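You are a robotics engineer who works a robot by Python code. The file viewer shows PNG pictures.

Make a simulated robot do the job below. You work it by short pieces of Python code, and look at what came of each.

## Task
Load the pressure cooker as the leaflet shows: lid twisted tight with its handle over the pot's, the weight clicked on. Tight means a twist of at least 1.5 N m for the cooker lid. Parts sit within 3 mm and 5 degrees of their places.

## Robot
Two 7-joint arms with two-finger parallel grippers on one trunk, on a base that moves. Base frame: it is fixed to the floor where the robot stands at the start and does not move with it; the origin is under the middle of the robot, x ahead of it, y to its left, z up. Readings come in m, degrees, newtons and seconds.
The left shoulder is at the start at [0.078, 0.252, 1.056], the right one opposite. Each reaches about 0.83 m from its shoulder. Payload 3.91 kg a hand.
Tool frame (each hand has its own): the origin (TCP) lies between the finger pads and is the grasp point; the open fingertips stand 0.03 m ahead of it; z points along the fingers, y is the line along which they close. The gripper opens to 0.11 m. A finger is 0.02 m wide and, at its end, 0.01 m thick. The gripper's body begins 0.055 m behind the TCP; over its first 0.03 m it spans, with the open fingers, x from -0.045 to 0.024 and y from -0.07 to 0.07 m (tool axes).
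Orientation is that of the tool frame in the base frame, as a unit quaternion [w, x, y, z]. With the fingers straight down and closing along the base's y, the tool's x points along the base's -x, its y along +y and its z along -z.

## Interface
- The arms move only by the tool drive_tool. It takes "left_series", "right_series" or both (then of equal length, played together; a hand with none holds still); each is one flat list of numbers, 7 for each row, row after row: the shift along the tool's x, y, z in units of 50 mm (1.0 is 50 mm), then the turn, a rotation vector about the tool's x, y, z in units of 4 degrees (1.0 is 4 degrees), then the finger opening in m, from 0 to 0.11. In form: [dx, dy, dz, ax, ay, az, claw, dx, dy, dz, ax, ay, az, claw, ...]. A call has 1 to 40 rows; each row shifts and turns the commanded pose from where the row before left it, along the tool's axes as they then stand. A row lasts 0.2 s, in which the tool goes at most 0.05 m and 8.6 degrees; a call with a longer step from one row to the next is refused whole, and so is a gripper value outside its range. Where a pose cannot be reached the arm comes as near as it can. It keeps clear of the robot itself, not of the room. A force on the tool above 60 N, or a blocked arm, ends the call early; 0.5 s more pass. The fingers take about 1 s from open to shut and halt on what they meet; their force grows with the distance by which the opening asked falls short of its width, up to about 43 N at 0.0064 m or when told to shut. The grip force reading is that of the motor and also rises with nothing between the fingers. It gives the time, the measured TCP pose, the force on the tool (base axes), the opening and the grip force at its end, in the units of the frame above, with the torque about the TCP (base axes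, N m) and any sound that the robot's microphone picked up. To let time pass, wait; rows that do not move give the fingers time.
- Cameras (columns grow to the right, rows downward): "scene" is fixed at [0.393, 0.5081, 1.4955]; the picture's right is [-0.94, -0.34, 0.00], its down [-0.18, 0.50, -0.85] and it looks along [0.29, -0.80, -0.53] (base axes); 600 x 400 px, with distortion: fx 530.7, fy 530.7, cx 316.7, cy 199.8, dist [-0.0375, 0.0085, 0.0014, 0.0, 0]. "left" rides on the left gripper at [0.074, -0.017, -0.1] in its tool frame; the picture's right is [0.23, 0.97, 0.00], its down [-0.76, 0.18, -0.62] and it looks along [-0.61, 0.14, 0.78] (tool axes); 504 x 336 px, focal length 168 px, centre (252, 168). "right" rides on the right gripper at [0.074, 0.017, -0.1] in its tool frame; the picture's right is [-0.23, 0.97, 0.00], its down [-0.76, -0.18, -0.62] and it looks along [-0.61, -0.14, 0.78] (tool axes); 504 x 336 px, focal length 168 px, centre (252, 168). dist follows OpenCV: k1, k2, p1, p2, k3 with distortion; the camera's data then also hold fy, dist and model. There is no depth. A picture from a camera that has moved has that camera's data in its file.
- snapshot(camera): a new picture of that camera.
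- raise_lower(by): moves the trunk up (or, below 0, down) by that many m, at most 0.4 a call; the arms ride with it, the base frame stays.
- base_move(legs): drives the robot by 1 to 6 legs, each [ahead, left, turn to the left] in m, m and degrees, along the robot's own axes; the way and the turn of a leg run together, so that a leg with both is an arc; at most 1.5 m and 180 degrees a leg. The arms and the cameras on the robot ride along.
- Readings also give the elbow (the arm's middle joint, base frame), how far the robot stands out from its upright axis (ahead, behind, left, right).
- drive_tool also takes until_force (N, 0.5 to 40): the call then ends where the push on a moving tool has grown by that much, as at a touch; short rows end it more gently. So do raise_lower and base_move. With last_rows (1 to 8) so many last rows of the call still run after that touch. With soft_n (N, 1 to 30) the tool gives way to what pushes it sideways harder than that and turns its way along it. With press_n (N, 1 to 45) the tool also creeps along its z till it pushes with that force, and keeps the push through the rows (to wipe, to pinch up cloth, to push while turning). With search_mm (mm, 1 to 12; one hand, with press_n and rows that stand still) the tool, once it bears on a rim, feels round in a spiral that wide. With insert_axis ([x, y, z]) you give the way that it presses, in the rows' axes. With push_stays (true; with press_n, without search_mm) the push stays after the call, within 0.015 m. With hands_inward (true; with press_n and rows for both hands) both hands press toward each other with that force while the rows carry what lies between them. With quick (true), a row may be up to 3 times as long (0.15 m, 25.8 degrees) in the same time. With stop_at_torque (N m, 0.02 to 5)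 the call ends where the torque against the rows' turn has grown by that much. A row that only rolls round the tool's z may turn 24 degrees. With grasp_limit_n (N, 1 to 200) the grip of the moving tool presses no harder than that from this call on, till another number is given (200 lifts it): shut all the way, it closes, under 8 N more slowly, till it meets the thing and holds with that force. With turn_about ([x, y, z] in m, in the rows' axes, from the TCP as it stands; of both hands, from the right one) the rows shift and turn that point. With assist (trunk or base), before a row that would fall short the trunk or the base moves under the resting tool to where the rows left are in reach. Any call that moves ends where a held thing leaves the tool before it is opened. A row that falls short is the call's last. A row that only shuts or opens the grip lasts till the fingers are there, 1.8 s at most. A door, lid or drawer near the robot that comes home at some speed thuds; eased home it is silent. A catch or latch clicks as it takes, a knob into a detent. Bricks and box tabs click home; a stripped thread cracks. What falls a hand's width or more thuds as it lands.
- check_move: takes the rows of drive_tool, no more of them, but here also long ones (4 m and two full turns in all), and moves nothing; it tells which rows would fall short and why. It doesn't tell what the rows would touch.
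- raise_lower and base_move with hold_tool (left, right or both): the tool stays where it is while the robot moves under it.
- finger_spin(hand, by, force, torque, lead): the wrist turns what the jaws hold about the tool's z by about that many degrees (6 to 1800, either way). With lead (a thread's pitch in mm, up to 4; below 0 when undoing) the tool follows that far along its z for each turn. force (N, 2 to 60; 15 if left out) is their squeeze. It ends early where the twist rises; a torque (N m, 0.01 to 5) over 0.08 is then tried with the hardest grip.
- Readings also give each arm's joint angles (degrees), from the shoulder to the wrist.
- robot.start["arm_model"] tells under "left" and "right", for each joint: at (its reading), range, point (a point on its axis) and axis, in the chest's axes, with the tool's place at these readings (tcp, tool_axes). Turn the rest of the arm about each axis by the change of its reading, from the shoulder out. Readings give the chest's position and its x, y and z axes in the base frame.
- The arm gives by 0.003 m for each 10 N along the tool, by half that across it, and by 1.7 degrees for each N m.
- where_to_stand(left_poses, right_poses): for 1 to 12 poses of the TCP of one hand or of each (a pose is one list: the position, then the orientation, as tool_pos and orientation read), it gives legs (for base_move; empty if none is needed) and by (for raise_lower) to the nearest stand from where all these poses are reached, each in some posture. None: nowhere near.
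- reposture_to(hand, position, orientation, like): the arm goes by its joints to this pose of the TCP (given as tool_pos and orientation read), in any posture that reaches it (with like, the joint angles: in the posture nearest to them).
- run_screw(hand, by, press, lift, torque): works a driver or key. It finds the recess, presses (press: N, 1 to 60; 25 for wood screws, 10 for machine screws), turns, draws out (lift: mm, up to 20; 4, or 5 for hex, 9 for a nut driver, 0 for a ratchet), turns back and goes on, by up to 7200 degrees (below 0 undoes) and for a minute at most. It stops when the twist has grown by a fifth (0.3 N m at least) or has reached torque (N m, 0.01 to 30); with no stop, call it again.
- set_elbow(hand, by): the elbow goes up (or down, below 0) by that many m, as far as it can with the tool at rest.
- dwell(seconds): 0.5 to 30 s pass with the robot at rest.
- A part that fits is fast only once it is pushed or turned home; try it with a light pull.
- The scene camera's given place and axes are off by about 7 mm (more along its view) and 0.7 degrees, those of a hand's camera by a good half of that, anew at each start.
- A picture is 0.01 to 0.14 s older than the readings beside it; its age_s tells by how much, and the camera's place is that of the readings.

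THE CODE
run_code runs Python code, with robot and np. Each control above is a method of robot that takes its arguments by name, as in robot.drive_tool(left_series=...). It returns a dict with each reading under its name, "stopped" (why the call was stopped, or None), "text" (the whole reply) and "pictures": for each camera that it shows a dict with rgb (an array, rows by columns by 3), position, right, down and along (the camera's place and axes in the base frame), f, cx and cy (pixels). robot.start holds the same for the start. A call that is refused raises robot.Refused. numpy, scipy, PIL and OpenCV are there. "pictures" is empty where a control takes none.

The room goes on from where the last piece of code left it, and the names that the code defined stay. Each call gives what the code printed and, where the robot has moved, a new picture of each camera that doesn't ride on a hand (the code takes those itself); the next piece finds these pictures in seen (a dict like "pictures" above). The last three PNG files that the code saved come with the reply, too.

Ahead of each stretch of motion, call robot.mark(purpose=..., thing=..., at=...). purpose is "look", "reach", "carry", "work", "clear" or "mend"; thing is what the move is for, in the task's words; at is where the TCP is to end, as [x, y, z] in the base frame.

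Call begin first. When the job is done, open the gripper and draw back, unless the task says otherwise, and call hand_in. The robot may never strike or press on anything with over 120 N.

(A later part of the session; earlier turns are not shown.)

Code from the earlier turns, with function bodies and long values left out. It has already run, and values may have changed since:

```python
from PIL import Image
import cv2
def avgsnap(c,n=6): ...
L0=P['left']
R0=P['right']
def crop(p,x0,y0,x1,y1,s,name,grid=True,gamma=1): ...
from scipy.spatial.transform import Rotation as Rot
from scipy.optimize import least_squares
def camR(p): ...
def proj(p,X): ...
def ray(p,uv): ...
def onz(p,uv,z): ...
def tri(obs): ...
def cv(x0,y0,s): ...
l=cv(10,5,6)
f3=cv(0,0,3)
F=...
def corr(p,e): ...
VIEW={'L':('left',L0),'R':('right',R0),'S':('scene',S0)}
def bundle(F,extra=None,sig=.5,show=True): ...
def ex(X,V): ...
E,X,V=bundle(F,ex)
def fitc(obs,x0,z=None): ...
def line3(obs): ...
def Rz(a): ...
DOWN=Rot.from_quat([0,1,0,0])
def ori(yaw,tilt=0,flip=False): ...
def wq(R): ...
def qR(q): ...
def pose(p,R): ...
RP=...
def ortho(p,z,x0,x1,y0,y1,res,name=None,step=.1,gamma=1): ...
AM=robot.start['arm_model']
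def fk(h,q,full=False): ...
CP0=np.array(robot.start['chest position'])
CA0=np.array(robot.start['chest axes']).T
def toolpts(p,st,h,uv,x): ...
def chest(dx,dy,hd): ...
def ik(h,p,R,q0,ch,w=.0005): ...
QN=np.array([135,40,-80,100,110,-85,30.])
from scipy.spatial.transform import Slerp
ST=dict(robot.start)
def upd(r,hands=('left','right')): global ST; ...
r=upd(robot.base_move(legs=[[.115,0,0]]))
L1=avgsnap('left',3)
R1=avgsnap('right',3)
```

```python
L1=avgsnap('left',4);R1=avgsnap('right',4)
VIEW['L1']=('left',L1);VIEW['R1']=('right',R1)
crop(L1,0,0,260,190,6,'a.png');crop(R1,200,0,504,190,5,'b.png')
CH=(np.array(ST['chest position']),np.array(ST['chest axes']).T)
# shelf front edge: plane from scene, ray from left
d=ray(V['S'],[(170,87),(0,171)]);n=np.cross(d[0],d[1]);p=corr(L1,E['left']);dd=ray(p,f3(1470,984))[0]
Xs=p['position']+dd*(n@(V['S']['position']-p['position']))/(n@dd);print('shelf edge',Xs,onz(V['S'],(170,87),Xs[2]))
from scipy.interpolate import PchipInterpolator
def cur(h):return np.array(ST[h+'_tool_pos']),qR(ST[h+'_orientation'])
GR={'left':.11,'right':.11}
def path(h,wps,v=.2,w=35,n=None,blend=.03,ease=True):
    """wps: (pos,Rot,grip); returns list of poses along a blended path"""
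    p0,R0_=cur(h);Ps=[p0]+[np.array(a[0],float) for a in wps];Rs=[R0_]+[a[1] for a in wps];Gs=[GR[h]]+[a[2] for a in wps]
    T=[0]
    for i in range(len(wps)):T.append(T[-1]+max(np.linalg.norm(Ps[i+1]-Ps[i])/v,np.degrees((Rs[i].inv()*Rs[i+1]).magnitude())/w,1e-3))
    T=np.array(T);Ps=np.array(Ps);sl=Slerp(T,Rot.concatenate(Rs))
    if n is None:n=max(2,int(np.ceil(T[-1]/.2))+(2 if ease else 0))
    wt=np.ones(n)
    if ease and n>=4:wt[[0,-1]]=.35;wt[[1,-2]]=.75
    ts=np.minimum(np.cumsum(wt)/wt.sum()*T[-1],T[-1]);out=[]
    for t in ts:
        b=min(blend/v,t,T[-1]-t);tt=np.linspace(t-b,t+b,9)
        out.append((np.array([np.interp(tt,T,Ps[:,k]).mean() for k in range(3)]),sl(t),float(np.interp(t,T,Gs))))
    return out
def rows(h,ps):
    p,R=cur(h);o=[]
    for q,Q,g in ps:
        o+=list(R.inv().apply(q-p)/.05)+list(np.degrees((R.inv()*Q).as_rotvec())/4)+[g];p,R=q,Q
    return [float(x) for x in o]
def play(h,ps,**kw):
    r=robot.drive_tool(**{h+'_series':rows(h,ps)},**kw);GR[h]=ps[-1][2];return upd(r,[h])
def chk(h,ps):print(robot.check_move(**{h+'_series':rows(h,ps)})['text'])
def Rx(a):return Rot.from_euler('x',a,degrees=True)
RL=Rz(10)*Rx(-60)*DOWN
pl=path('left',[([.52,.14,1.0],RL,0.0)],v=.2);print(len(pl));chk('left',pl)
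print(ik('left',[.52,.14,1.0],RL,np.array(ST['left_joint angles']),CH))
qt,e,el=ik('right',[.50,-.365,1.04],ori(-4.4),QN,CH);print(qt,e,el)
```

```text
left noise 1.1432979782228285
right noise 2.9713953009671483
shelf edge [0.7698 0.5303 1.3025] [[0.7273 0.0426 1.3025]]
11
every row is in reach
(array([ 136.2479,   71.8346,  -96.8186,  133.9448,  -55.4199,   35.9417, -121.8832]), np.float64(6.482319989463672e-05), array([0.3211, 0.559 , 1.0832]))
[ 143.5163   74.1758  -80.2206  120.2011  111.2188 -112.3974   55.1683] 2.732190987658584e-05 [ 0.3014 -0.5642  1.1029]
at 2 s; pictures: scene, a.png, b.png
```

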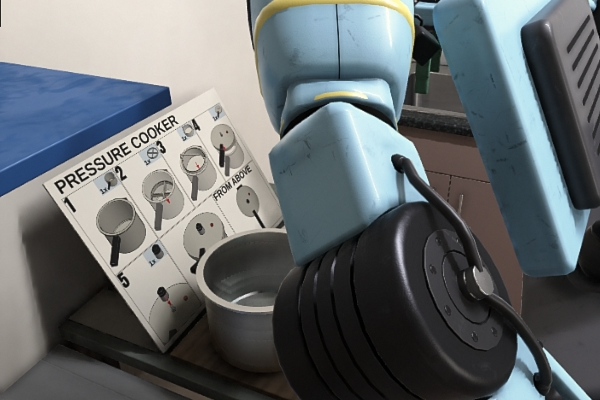

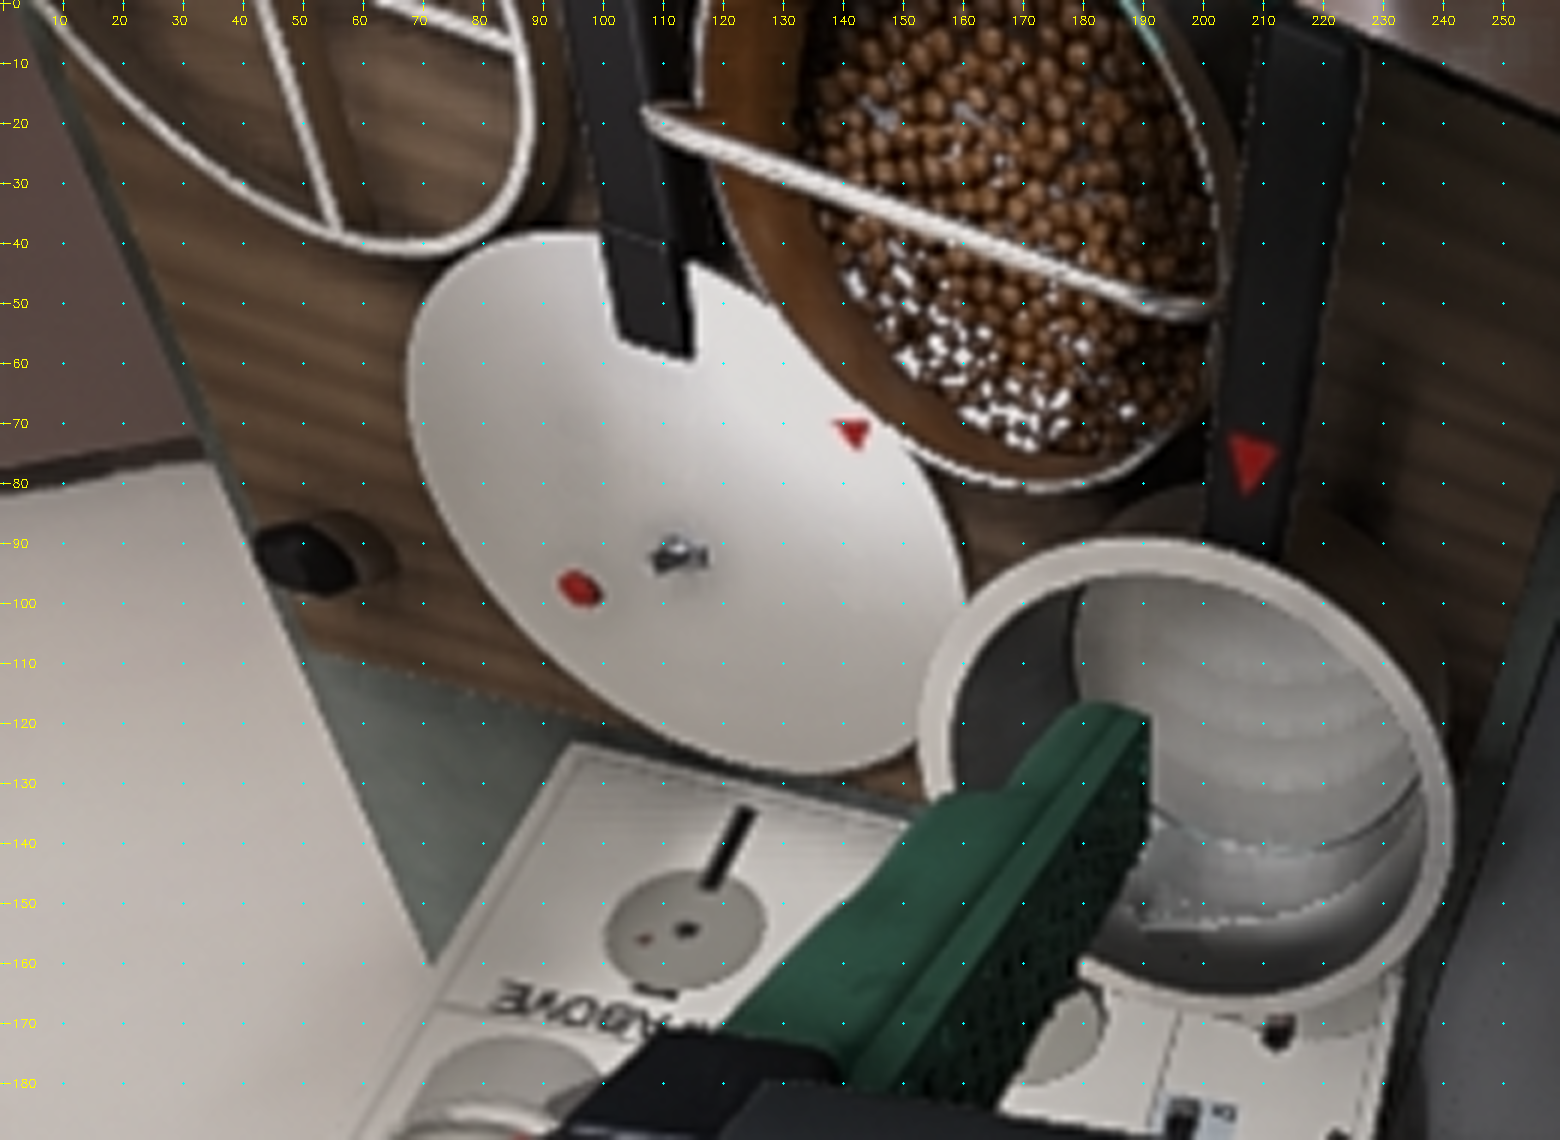

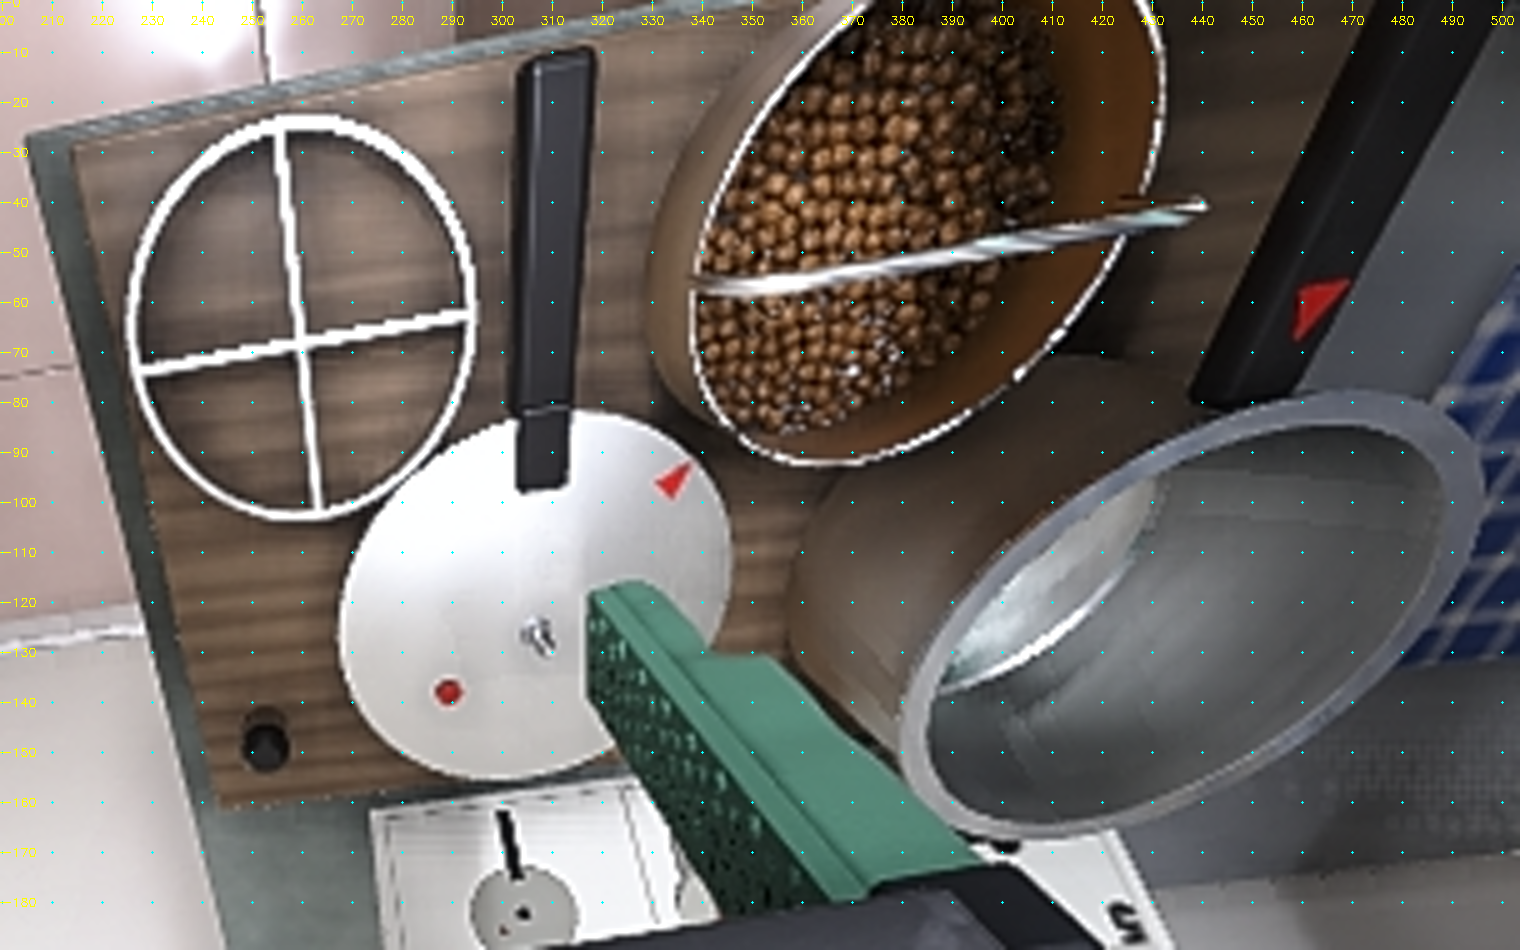

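```python
robot.mark(purpose='reach',thing="pot's handle",at=[.52,.14,1.0])
play('left',pl)
print('err deg',np.degrees((RL.inv()*cur('left')[1]).as_rotvec()))
S1=avgsnap('scene',2);crop(S1,300,0,600,200,5,'c.png',gamma=.7);ST1=dict(ST)
robot.mark(purpose='reach',thing='trivet',at=[.489,-.364,1.01])
qt,e,el=ik('right',[.489,-.364,1.01],ori(-4.4),np.array([145,70,-90,120,108,-108,55.]),CH);print(qt,e)
r=upd(robot.reposture_to(hand='right',position=[.489,-.364,1.01],orientation=[float(x) for x in wq(ori(-4.4))],like=[float(x) for x in qt]),['right'])
import time
def snap(c,n=4):
    time.sleep(.3);robot.snapshot(camera=c);return avgsnap(c,n)
L2=snap('left');R2=snap('right')
crop(L2,0,0,504,336,3,'a.png',False);crop(R2,0,0,504,336,3,'b.png',False)
```

```text
t 4.4 stopped None
  left [0.5203, 0.1402, 0.9989] z [ 0.1544 -0.8533 -0.4979] yaw 10.2 F [0.5, -0.3, -1.3] T [0.0, 0.03, -0.01] w 0.0 32.7 q [118.9, 71.9, -78.0, 134.5, -61.7, 40.3, -116.7]
   left joints allow a turn about the tool's z of [60.0, -310.0]
err deg [ 0.1356 -0.2232 -0.08  ]
scene noise 1.0821779558086528
[ 146.8033   77.5486  -88.1275  125.1344  109.6129 -107.5238   55.122 ] 5.6039304407274015e-06
t 9.5 stopped None
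  right [0.4896, -0.3653, 1.0096] z [-0.002   0.0001 -1.    ] yaw -4.2 F [0.2, -0.8, 0.0] T [0.01, 0.02, 0.01] w 0.1099 0.0 q [137.7, 77.7, -79.0, 125.7, 108.6, -108.9, 55.7]
left noise 5.8822440670853195
right noise 3.322171086218486
at 10 s; pictures: scene, c.png, a.png, b.png
```

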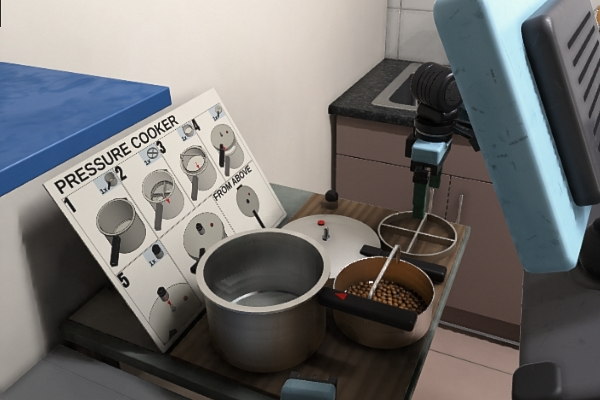

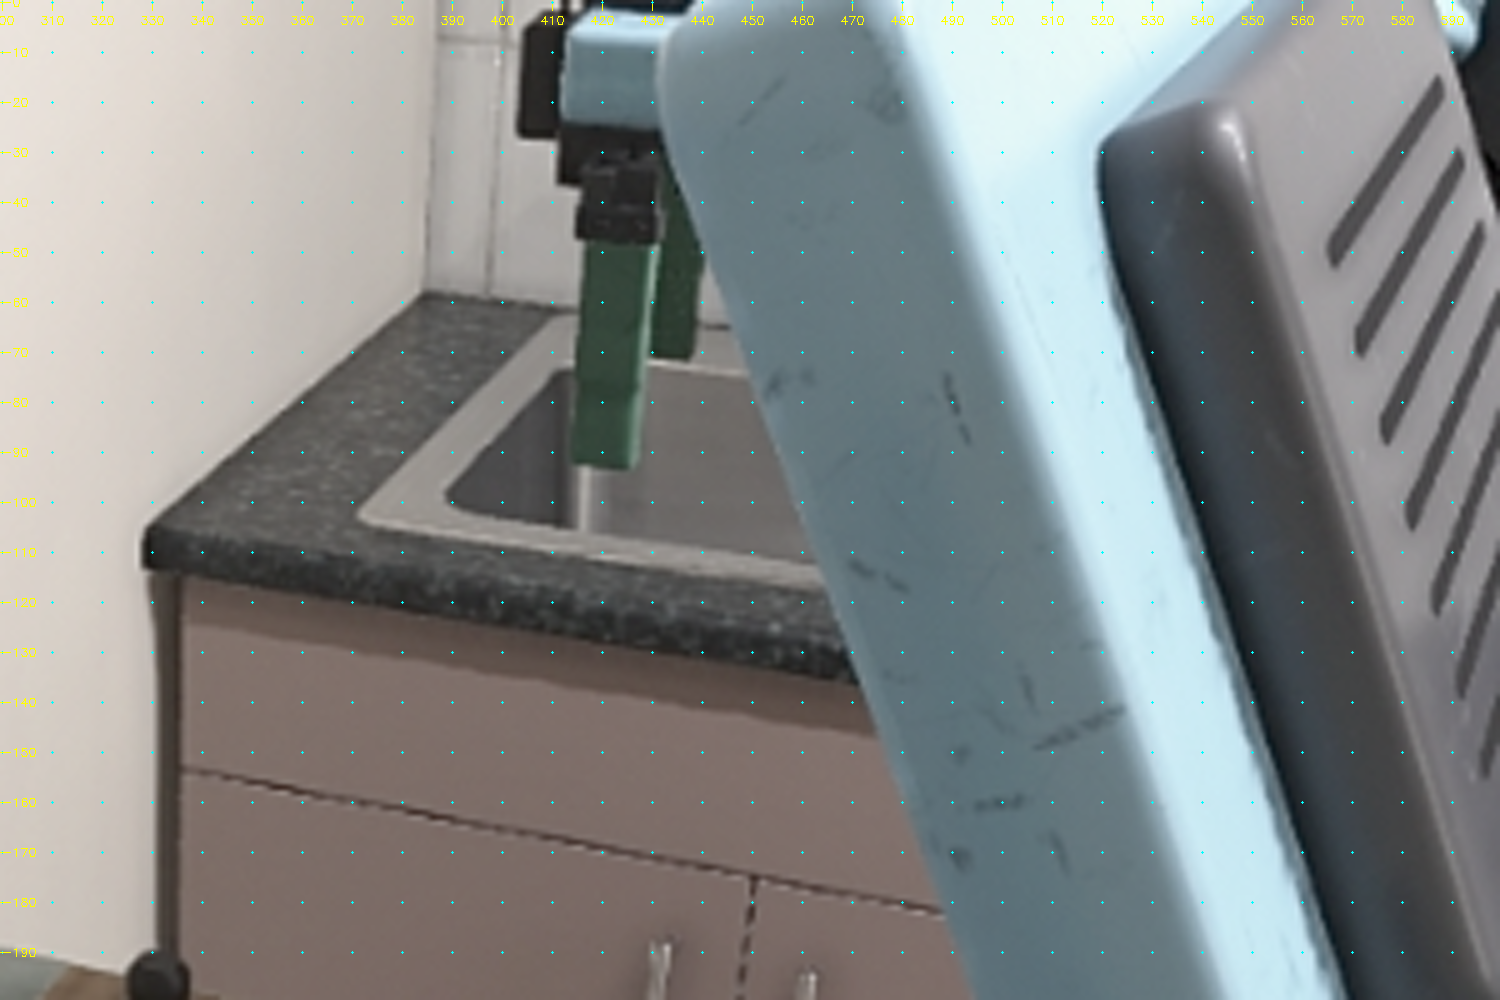

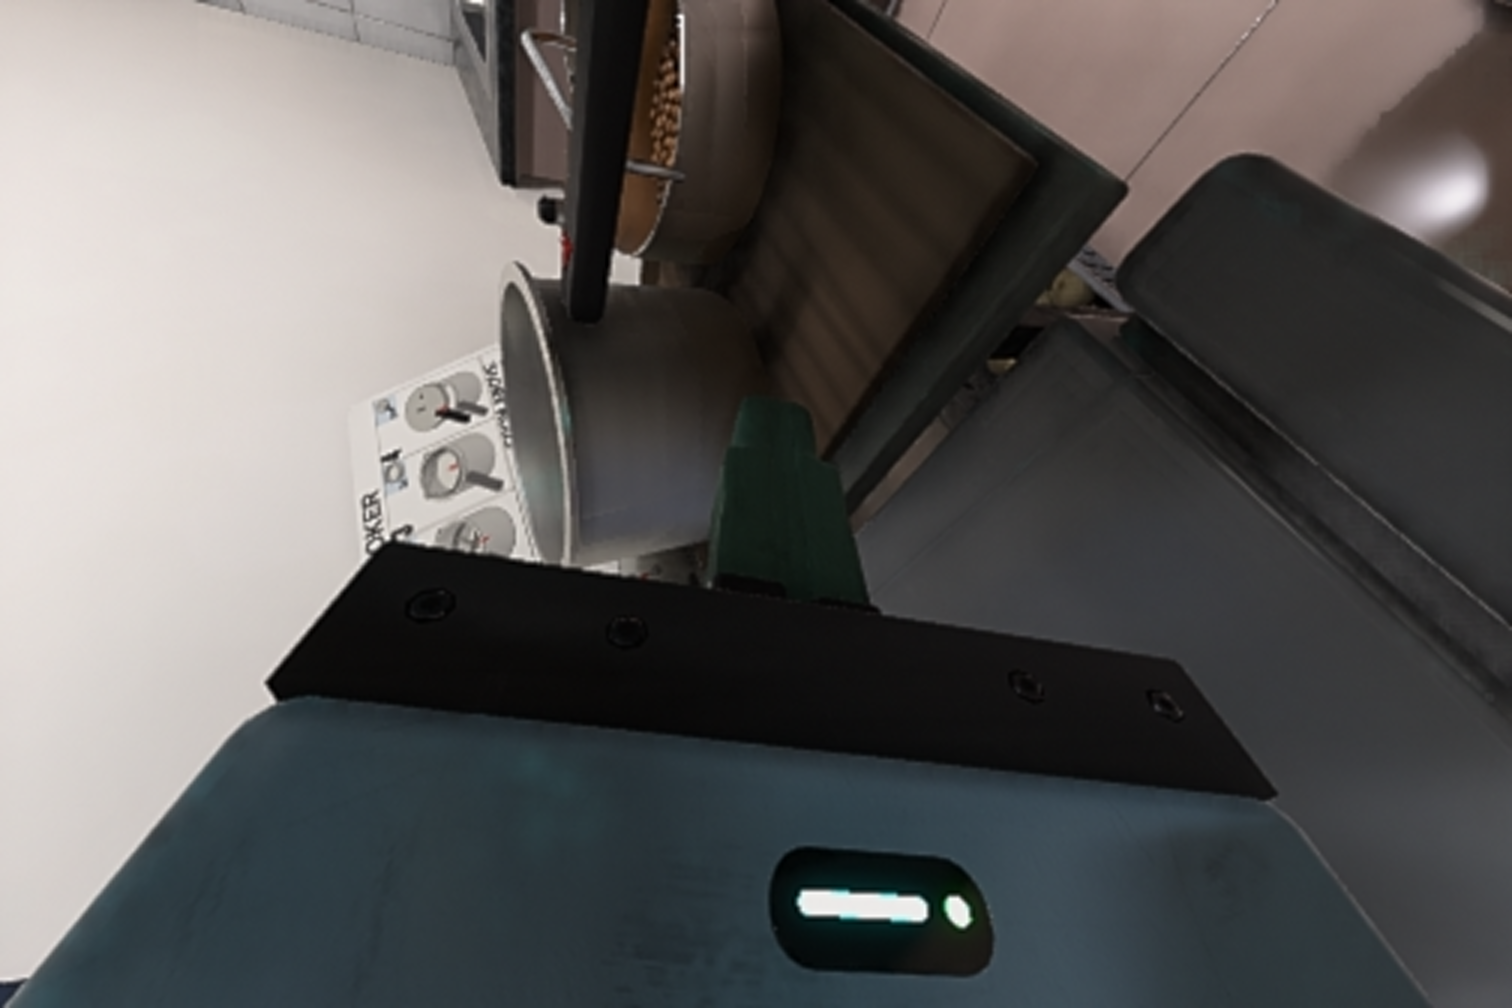

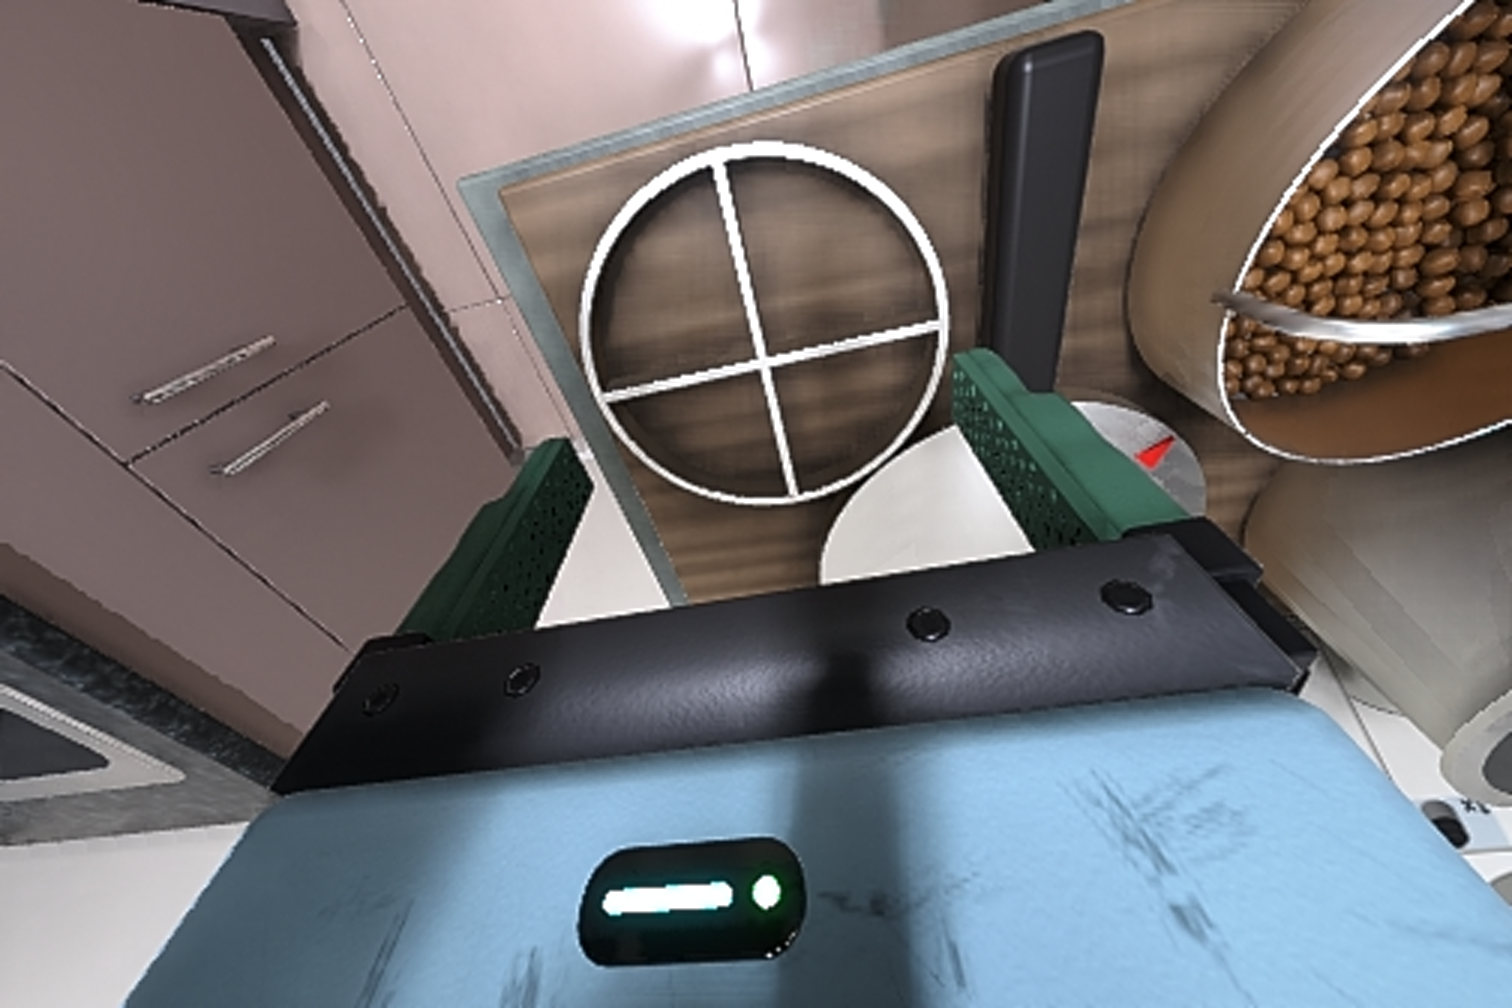

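```python
from scipy.ndimage import map_coordinates, gaussian_filter1d
S2=snap('scene');ST2=dict(ST)
VIEW['L2']=('left',L2);VIEW['R2']=('right',R2);VIEW['S']=('scene',S2)
l1=cv(0,0,6);r1=cv(200,0,5)
add={'triv_c':dict(R1=r1(301,344),R2=f3(764,362)),'triv_+x':dict(L1=l1(337,237),R1=r1(319,514),R2=f3(795,498)),'triv_-x':dict(R1=r1(279,126),R2=f3(716,158)),
'triv_+y':dict(L1=l1(521,44),R1=r1(471,314),R2=f3(944,323)),'triv_-y':dict(R1=r1(137,373),R2=f3(601,398)),
'red':dict(L1=l1(578,588),R1=r1(448,693)),'arrow_tip':dict(L1=l1(1246,498),R1=r1(1295,341)),'arrow_-y':dict(L1=l1(1228,431),R1=r1(1299,286)),'arrow_+y':dict(L1=l1(1279,446),R1=r1(1352,279)),
'lidh_in-y':dict(L1=l1(618,342),R1=r1(517,494)),'mat_-x-y':dict(R1=r1(72,147),R2=f3(498,191)),'mat_+x-y':dict(L1=l1(306,650),R1=r1(218,808)),'mat_-x+y':dict(L2=f3(1037,161)),
'leaf_br':dict(L1=l1(573,741),R1=r1(370,811)),'lidarrow':dict(L1=l1(873,421),R1=r1(691,460),R2=f3(1174,436))}
for k,v in add.items():F.setdefault(k,{}).update(v)
E,X,V=bundle(F,ex)
def circ(c,r,z,th):return np.c_[c[0]+r*np.cos(th),c[1]+r*np.sin(th),np.full(len(th),z)]
def findedge(p,fn,th,kind,W=2.5,minc=12):
    uv=proj(p,fn(th));t=proj(p,fn(th+1e-3))-uv;t/=np.linalg.norm(t,axis=1)[:,None];n=np.c_[t[:,1],-t[:,0]]
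    s=np.arange(-W-3,W+3.01,.1);im=p['rgb'].astype(float);out=[]
    front=(fn(th)-p['position'])@p['along']>0.02
    for i in range(len(th)):
        q=uv[i]+s[:,None]*n[i]
        if not front[i] or q.min()<0 or q[:,0].max()>im.shape[1]-1 or q[:,1].max()>im.shape[0]-1:continue
        pr=np.stack([map_coordinates(im[...,c],[q[:,1],q[:,0]],order=1) for c in range(3)],1)
        if ((pr[:,1]>pr[:,0]*1.25+3)&(pr[:,1]>pr[:,2]*1.05)).any():continue
        g=pr.mean(1)
        if kind=='ridge':sc=-gaussian_filter1d(g,9,order=2)*100*2
        else:
            sc=gaussian_filter1d(g,5,order=1)*10;sc=np.abs(sc) if kind==0 else sc*kind
        m=np.abs(s)<=W;j=np.argmax(np.where(m,sc,-1e9))
        if sc[j]<minc or abs(s[j])>W-.15:continue
        out.append((th[i],*n[i],*q[j]))
    return np.array(out).reshape(-1,5)
def overlay(p,curves,box,s,name=None,pts=None,gamma=1):
    x0,y0,x1,y1=box;a=cv2.resize((255*(p['rgb'][y0:y1,x0:x1]/255.)**gamma).astype(np.uint8),None,fx=s,fy=s,interpolation=cv2.INTER_CUBIC).copy()
    for c in curves:
        c=np.atleast_2d(c);c=c[(c-p['position'])@p['along']>.01]
        if len(c):
          for u in (proj(p,c)-[x0,y0]+.5)*s:
            if abs(u).max()<1e4:cv2.circle(a,(int(u[0]),int(u[1])),1,(255,0,0),-1)
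    if pts is not None:
        for u in (pts-[x0,y0]+.5)*s:cv2.circle(a,(int(u[0]),int(u[1])),2,(0,255,0),-1)
    if name:Image.fromarray(a).save(name)
    return a
TH=np.radians(np.arange(0,360,4.))
G=dict(tx=.5026,ty=-.3653,tz=.8994,tr=.075,px=.673,py=-.0405,pz=1.012,pri=.086,pro=.0963,nx=.5155,ny=-.134,nz=.942,nr=.079,lx=.6587,ly=-.27,lz=.8995,lr=.1043)
CUR={'triv':(('tx','ty','tz','tr'),'ridge',['L','R','S','L1','R1','R2']),'potin':(('px','py','pz','pri'),0,['S','L1','R1','L2']),'potout':(('px','py','pz','pro'),0,['S','L1']),
'pan':(('nx','ny','nz','nr'),'ridge',['L','R','S','L1','R1','R2']),'lid':(('lx','ly','lz','lr'),0,['L','R','S','L1','R1'])}
def cfn(G,k):a=[G[x] for x in CUR[k][0]];return lambda th:circ(a[:2],a[3],a[2],th)
FING={'right':[([.01,-.055,.03],f3(567,437)),([-.01,-.055,.03],f3(594,485)),([.01,.055,.03],f3(952,354))],'left':[([.01,-.055,.03],f3(576,357))]}
def toolcam(h):
    p=dict(robot.start and {'left':L0,'right':R0}[h]);R=qR(robot.start[h+'_orientation']).as_matrix()
    p['position']=(p['position']-robot.start[h+'_tool_pos'])@R
    for k in('right','down','along'):p[k]=p[k]@R
    return p
TC={h:toolcam(h) for h in('left','right')}
def bundle2(E,X,G,its=2):
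    cams=['left','right','scene'];keys=list(F);gk=list(G)
    pr=np.r_[[.0025]*3,[np.radians(.25)]*3,[.0025]*3,[np.radians(.25)]*3,[.004,.004,.007],[np.radians(.45)]*3]
    x=np.r_[np.ravel([E[c] for c in cams]),list(G.values()),np.ravel([X[k] for k in keys])]
    def un(x):
        E={c:x[6*i:6*i+6] for i,c in enumerate(cams)};o=18+len(gk)
        return E,{k:x[o+3*i:o+3+3*i] for i,k in enumerate(keys)},dict(zip(gk,x[18:o])),{k:corr(p,E[c]) for k,(c,p) in VIEW.items()}
    for it in range(its):
        E,X,G,V=un(x)
        M={(k,v):findedge(V[v],cfn(G,k),TH,CUR[k][1],W=2.5 if it==0 else 1.5) for k in CUR for v in CUR[k][2]}
        def res(x):
            E,X,G,V=un(x);o=[x[:18]/pr,ex(X,V)]
            for k in keys:
                for c,uv in F[k].items():o.append((proj(V[c],X[k])[0]-uv)/.4)
            for (k,v),m in M.items():
                if len(m):o.append(((proj(V[v],cfn(G,k)(m[:,0]))-m[:,3:])*m[:,1:3]).sum(1)/.8)
            return np.concatenate(o)
        x=least_squares(res,x,x_scale=.003,loss='cauchy',f_scale=1.,max_nfev=15).x
    E,X,G,V=un(x)
    for c in cams:print(c,E[c][:3]*1000,np.degrees(E[c][3:]))
    print({k:round(float(v),4) for k,v in G.items()})
    for (k,v),m in M.items():
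        if len(m):print(k,v,len(m),'%.2f'%np.median(np.abs(((proj(V[v],cfn(G,k)(m[:,0]))-m[:,3:])*m[:,1:3]).sum(1))),end='; ')
    print()
    for h in FING:print(h,[(proj(corr(TC[h],E[h]),np.array(a))[0]-uv).round(1) for a,uv in FING[h]])
    return E,X,G,V,M
E,X,G,V,M=bundle2(E,X,G)
for k in X:print(k,X[k])
cs=[cfn(G,k)(TH) for k in CUR]
overlay(V['R1'],cs,(200,0,504,190),5,'a.png');overlay(V['L2'],cs,(150,0,300,200),6,'b.png',gamma=.6);crop(S2,390,40,500,230,6,'c.png',gamma=.55)
```

```text
scene noise 1.0825585263230517
left [-0.0114  0.966   2.0529] [0.1059 0.2952 0.1881]
right [ 0.0498 -1.0038 -1.2123] [ 0.1018  0.0755 -0.1513]
scene [4.0542 1.8225 9.1606] [ 0.7641 -0.1926  0.2085]
triv_c [ 0.5    -0.3635  0.903 ] {'L': (0.0, -0.4), 'R': (0.1, 0.1), 'R1': (0.0, -0.0), 'R2': (0.0, 0.2)}
triv_+x [ 0.5745 -0.3693  0.9031] {'L': (0.5, -0.1), 'R': (-0.0, 0.0), 'S': (0.2, -0.7), 'L1': (0.0, 0.1), 'R1': (-0.0, 0.1), 'R2': (-0.1, -0.2)}
triv_-x [ 0.426  -0.358   0.9032] {'L': (-0.1, -0.2), 'R': (-0.1, -0.3), 'S': (-0.1, 0.2), 'R1': (-0.3, 0.1), 'R2': (0.2, 0.1)}
triv_+y [ 0.5051 -0.2891  0.9031] {'L': (0.1, 0.2), 'R': (0.4, 0.0), 'S': (-0.2, -0.1), 'L1': (-0.3, 0.3), 'R1': (0.1, -0.3), 'R2': (-0.3, -0.3)}
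triv_-y [ 0.4946 -0.438   0.903 ] {'L': (-0.1, -0.3), 'R': (-0.1, -0.1), 'R1': (-0.0, 0.0), 'R2': (0.3, 0.2)}
red [ 0.6811 -0.317   0.915 ] {'L': (0.0, 0.1), 'R': (-0.1, 0.0), 'S': (0.0, -0.0), 'L1': (-0.0, 0.2), 'R1': (-0.0, -0.3)}
arrow_tip [ 0.5615 -0.0338  1.    ] {'L': (-0.2, -0.6), 'R': (0.4, 0.1), 'S': (-0.2, 0.0), 'L1': (-0.0, -0.1), 'R1': (-0.1, 0.1)}
arrow_-y [ 0.5438 -0.0405  0.9995] {'L': (0.5, 0.3), 'R': (0.1, 0.1), 'S': (0.2, -0.2), 'L1': (0.1, -0.2), 'R1': (-0.2, -0.0)}
arrow_+y [ 0.5448 -0.0253  0.9999] {'L': (0.2, 0.7), 'R': (0.2, 0.3), 'S': (0.3, 0.2), 'L1': (-0.2, 0.1), 'R1': (-0.2, -0.3)}
wtop [ 0.695  -0.4247  0.9181] {'L': (0.1, 0.4), 'R': (-0.2, 0.2), 'S': (0.4, 0.2)}
vent [ 0.6537 -0.2695  0.9353] {'L': (-0.9, 0.5), 'R': (0.2, 0.6), 'S': (0.3, 1.2)}
lidh_in-y [ 0.5824 -0.2752  0.9136] {'L': (-0.1, 0.0), 'R': (0.0, -0.1), 'S': (-0.7, -0.1), 'L1': (-0.0, -0.4), 'R1': (-0.0, -0.2)}
lidh_in+y [ 0.5834 -0.2521  0.9146] {'L': (0.1, 0.4), 'R': (-0.1, -0.1), 'S': (0.2, 0.0)}
mat_-x-y [ 0.4118 -0.4423  0.8851] {'R': (-0.3, 0.4), 'S': (-0.3, 0.2), 'R1': (-0.7, -0.4), 'R2': (0.4, -0.1)}
mat_+x-y [ 0.7519 -0.4686  0.885 ] {'L': (0.0, -0.2), 'R': (-0.3, 0.0), 'S': (0.0, -0.7), 'L1': (0.6, -0.4), 'R1': (0.1, 0.2)}
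mat_-x+y [0.4504 0.0801 0.8848] {'L': (-0.4, 0.0), 'R': (0.2, -0.3), 'L2': (-0.1, 0.1)}
leaf_br [ 0.7777 -0.3711  0.8801] {'L': (0.3, 0.1), 'R': (-0.1, 0.4), 'S': (-0.1, -0.1), 'L1': (-0.2, -0.1), 'R1': (-0.0, -0.5)}
lidarrow [ 0.5891 -0.1919  0.9067] {'L1': (0.2, -0.7), 'R1': (0.3, 0.4), 'R2': (-0.1, 0.2)}
left [-1.9936  1.1526  0.2436] [0.1217 0.4709 0.11  ]
right [-1.2476 -1.4024 -0.5952] [ 0.0101  0.195  -0.1724]
scene [8.7744 0.7839 7.063 ] [ 0.8233 -0.4679  0.358 ]
{'tx': 0.5004, 'ty': -0.3645, 'tz': 0.9043, 'tr': 0.0742, 'px': 0.6712, 'py': -0.0433, 'pz': 1.0148, 'pri': 0.0863, 'pro': 0.0968, 'nx': 0.5129, 'ny': -0.1359, 'nz': 0.9451, 'nr': 0.0779, 'lx': 0.6551, 'ly': -0.2696, 'lz': 0.9041, 'lr': 0.1029}
triv L 90 0.08; triv R 90 0.14; triv S 84 0.08; triv L1 40 0.08; triv R1 90 0.10; triv R2 89 0.21; potin S 90 0.09; potin L1 76 0.15; potin R1 75 0.21; potin L2 75 0.36; potout S 68 0.13; potout L1 67 0.11; pan L 70 0.21; pan R 67 0.18; pan S 60 0.21; pan L1 57 0.19; pan R1 69 0.12; pan R2 41 0.28; lid L 50 0.11; lid R 64 0.10; lid S 44 0.12; lid L1 74 0.13; lid R1 78 0.12; 
right [array([4.2, 1.8]), array([4.2, 2.9]), array([1. , 3.5])]
left [array([-3.4,  1.1])]
triv_c [ 0.4999 -0.3643  0.904 ]
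triv_+x [ 0.5745 -0.37    0.904 ]
triv_-x [ 0.4262 -0.359   0.9042]
triv_+y [ 0.5049 -0.2902  0.904 ]
triv_-y [ 0.4948 -0.4385  0.904 ]
red [ 0.6813 -0.3175  0.9164]
arrow_tip [ 0.561  -0.0353  1.0006]
arrow_-y [ 0.5434 -0.0419  1.0001]
arrow_+y [ 0.5445 -0.0267  1.0007]
wtop [ 0.6941 -0.4243  0.9196]
vent [ 0.6544 -0.2699  0.9326]
lidh_in-y [ 0.5826 -0.2761  0.9148]
lidh_in+y [ 0.5835 -0.2528  0.916 ]
mat_-x-y [ 0.4121 -0.4432  0.8855]
mat_+x-y [ 0.7531 -0.4691  0.8854]
mat_-x+y [0.4495 0.0789 0.8851]
leaf_br [ 0.7782 -0.3714  0.8817]
lidarrow [ 0.588  -0.1934  0.9075]
at 10 s; pictures: a.png, b.png, c.png
```

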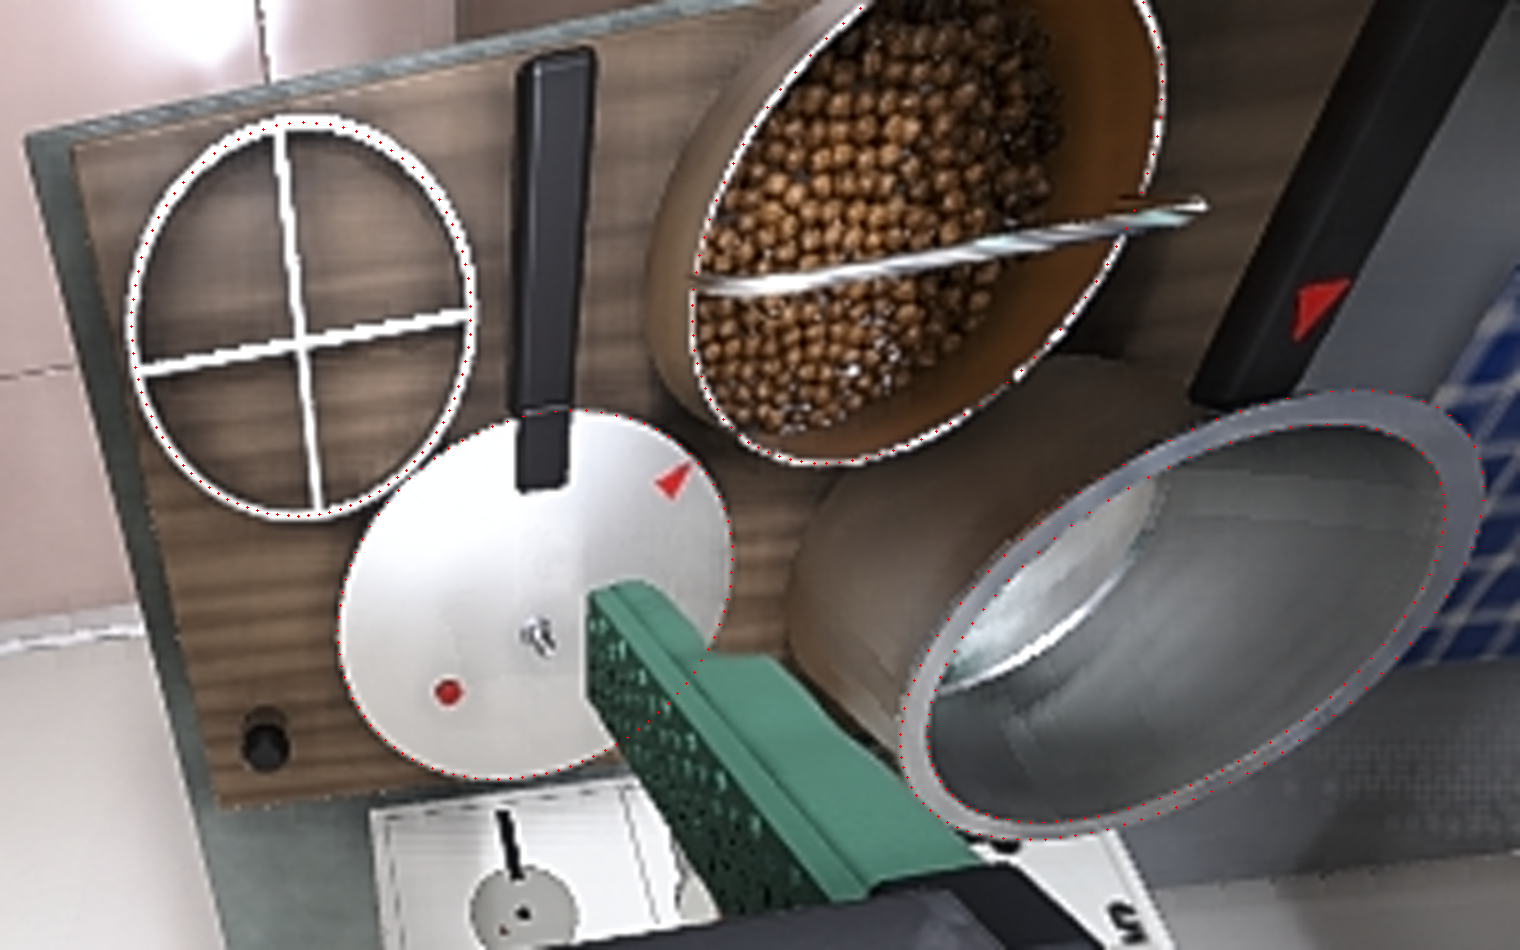

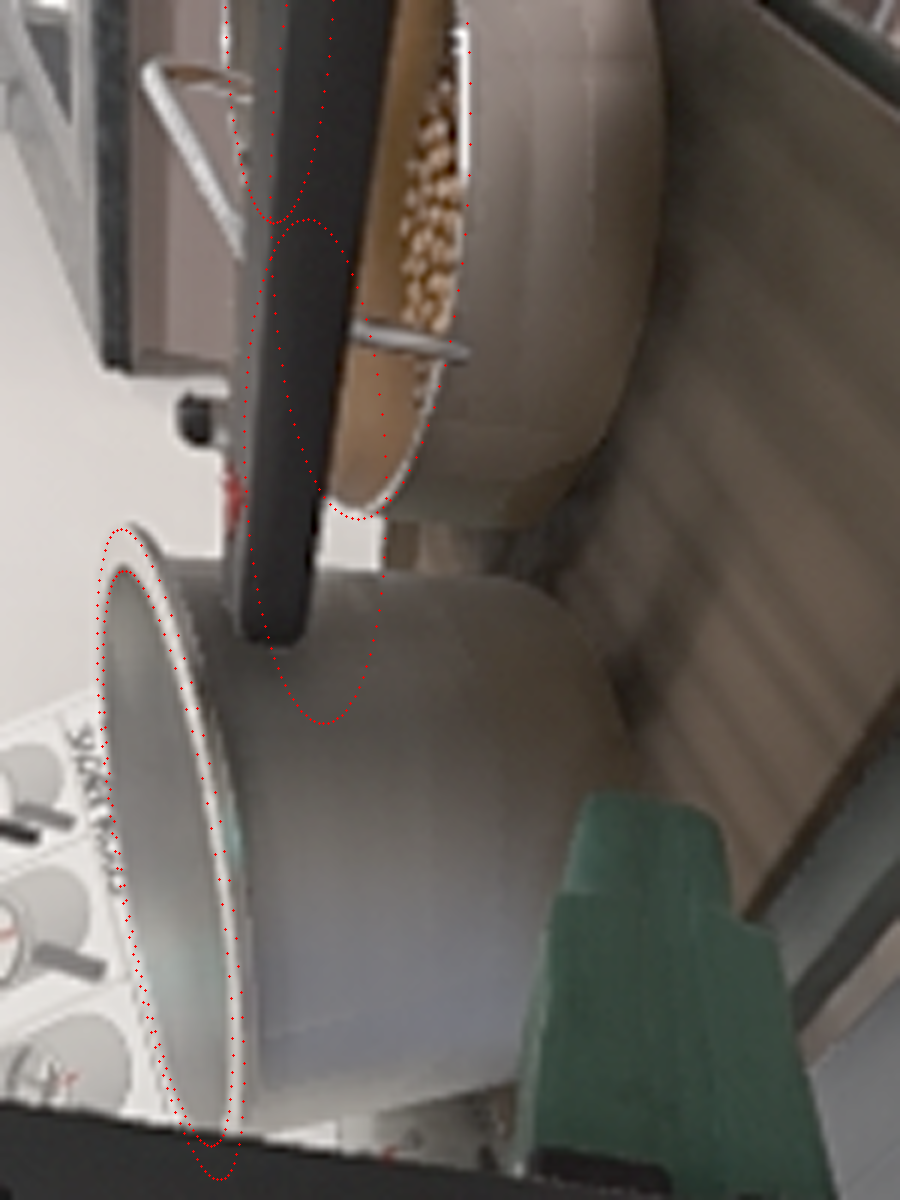

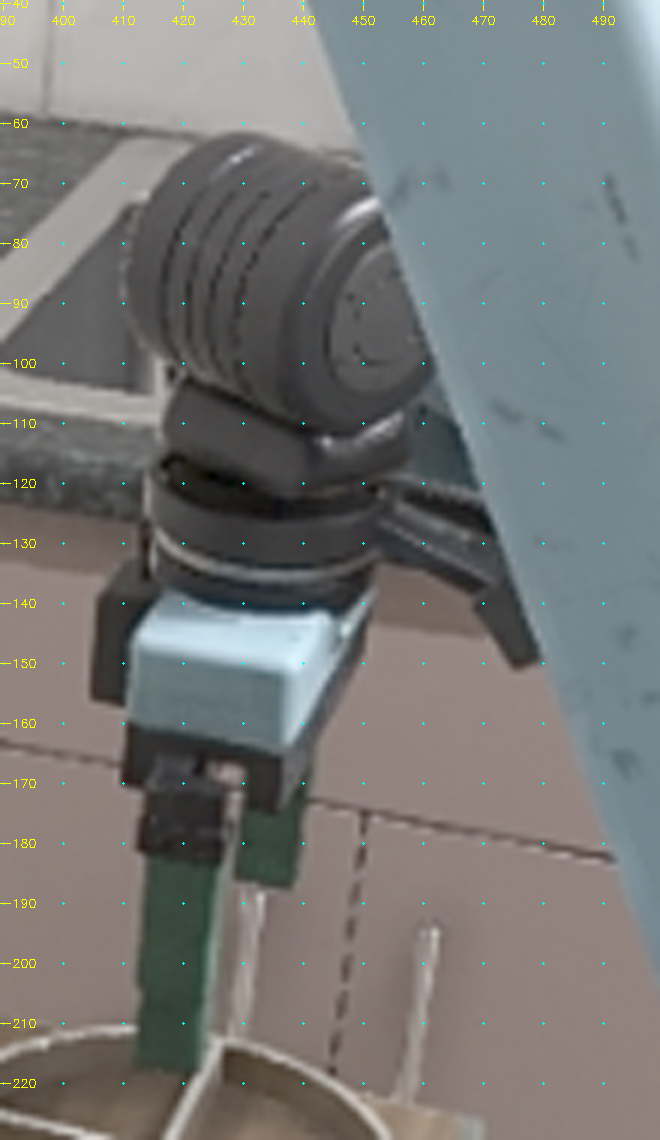

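```python
def toolpts2(p,st,h,uv,ax,val):
    R=qR(st[h+'_orientation']).as_matrix();o=(p['position']-st[h+'_tool_pos'])@R;d=ray(p,uv)@R
    return o+d*((val-o[ax])/d[:,ax])[:,None]
c3=cv(390,40,6)
for y in (0,.017,.04):print(y,toolpts2(V['S'],ST2,'right',[c3(516,670),c3(540,655),c3(473,605),c3(92,698)],1,y))
print('tips',toolpts2(V['S'],ST2,'right',[c3(138,1062),c3(198,1071)],1,.065),toolpts2(V['S'],ST2,'right',[c3(236,882),c3(292,888)],1,-.055))
c4=cv(300,0,5)
print('tips',toolpts2(V['S'],ST1,'right',[c4(572,464),c4(630,470)],1,.065),toolpts2(V['S'],ST1,'right',[c4(695,360)],1,-.055))
crop(R2,150,100,370,220,7,'a.png',gamma=.7)
print('pot yaw',np.degrees(np.arctan2(*(np.array([G['px'],G['py']])-(X['arrow_tip']+X['arrow_-y']+X['arrow_+y'])[:2]/3)[::-1])))
print('triv yaw',np.degrees(np.arctan2(*(X['triv_+x']-X['triv_-x'])[1::-1])),np.degrees(np.arctan2(*(X['triv_+y']-X['triv_-y'])[1::-1]))-90)
ortho(V['L1'],1.0,.42,.80,-.18,.1,.0004,'b.png',.02,.6)
```

```text
0 [[ 0.0753  0.     -0.0833]
 [ 0.0812  0.     -0.0892]
 [ 0.0609  0.     -0.101 ]
 [-0.0469  0.     -0.0505]]
0.017 [[ 0.0772  0.017  -0.0912]
 [ 0.083   0.017  -0.0969]
 [ 0.063   0.017  -0.1085]
 [-0.0427  0.017  -0.0591]]
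0.04 [[ 0.0797  0.04   -0.1019]
 [ 0.0853  0.04   -0.1075]
 [ 0.0658  0.04   -0.1188]
 [-0.0369  0.04   -0.0707]]
tips [[-0.0078  0.065   0.0323]
 [ 0.0102  0.065   0.0308]] [[-0.008  -0.055   0.0337]
 [ 0.0103 -0.055   0.0318]]
tips [[-0.0082  0.065   0.0302]
 [ 0.0104  0.065   0.03  ]] [[ 0.0125 -0.055   0.0295]]
pot yaw -4.084867154492296
triv yaw -4.236001094585299 -3.9048669796907944
at 10 s; pictures: a.png, b.png
```

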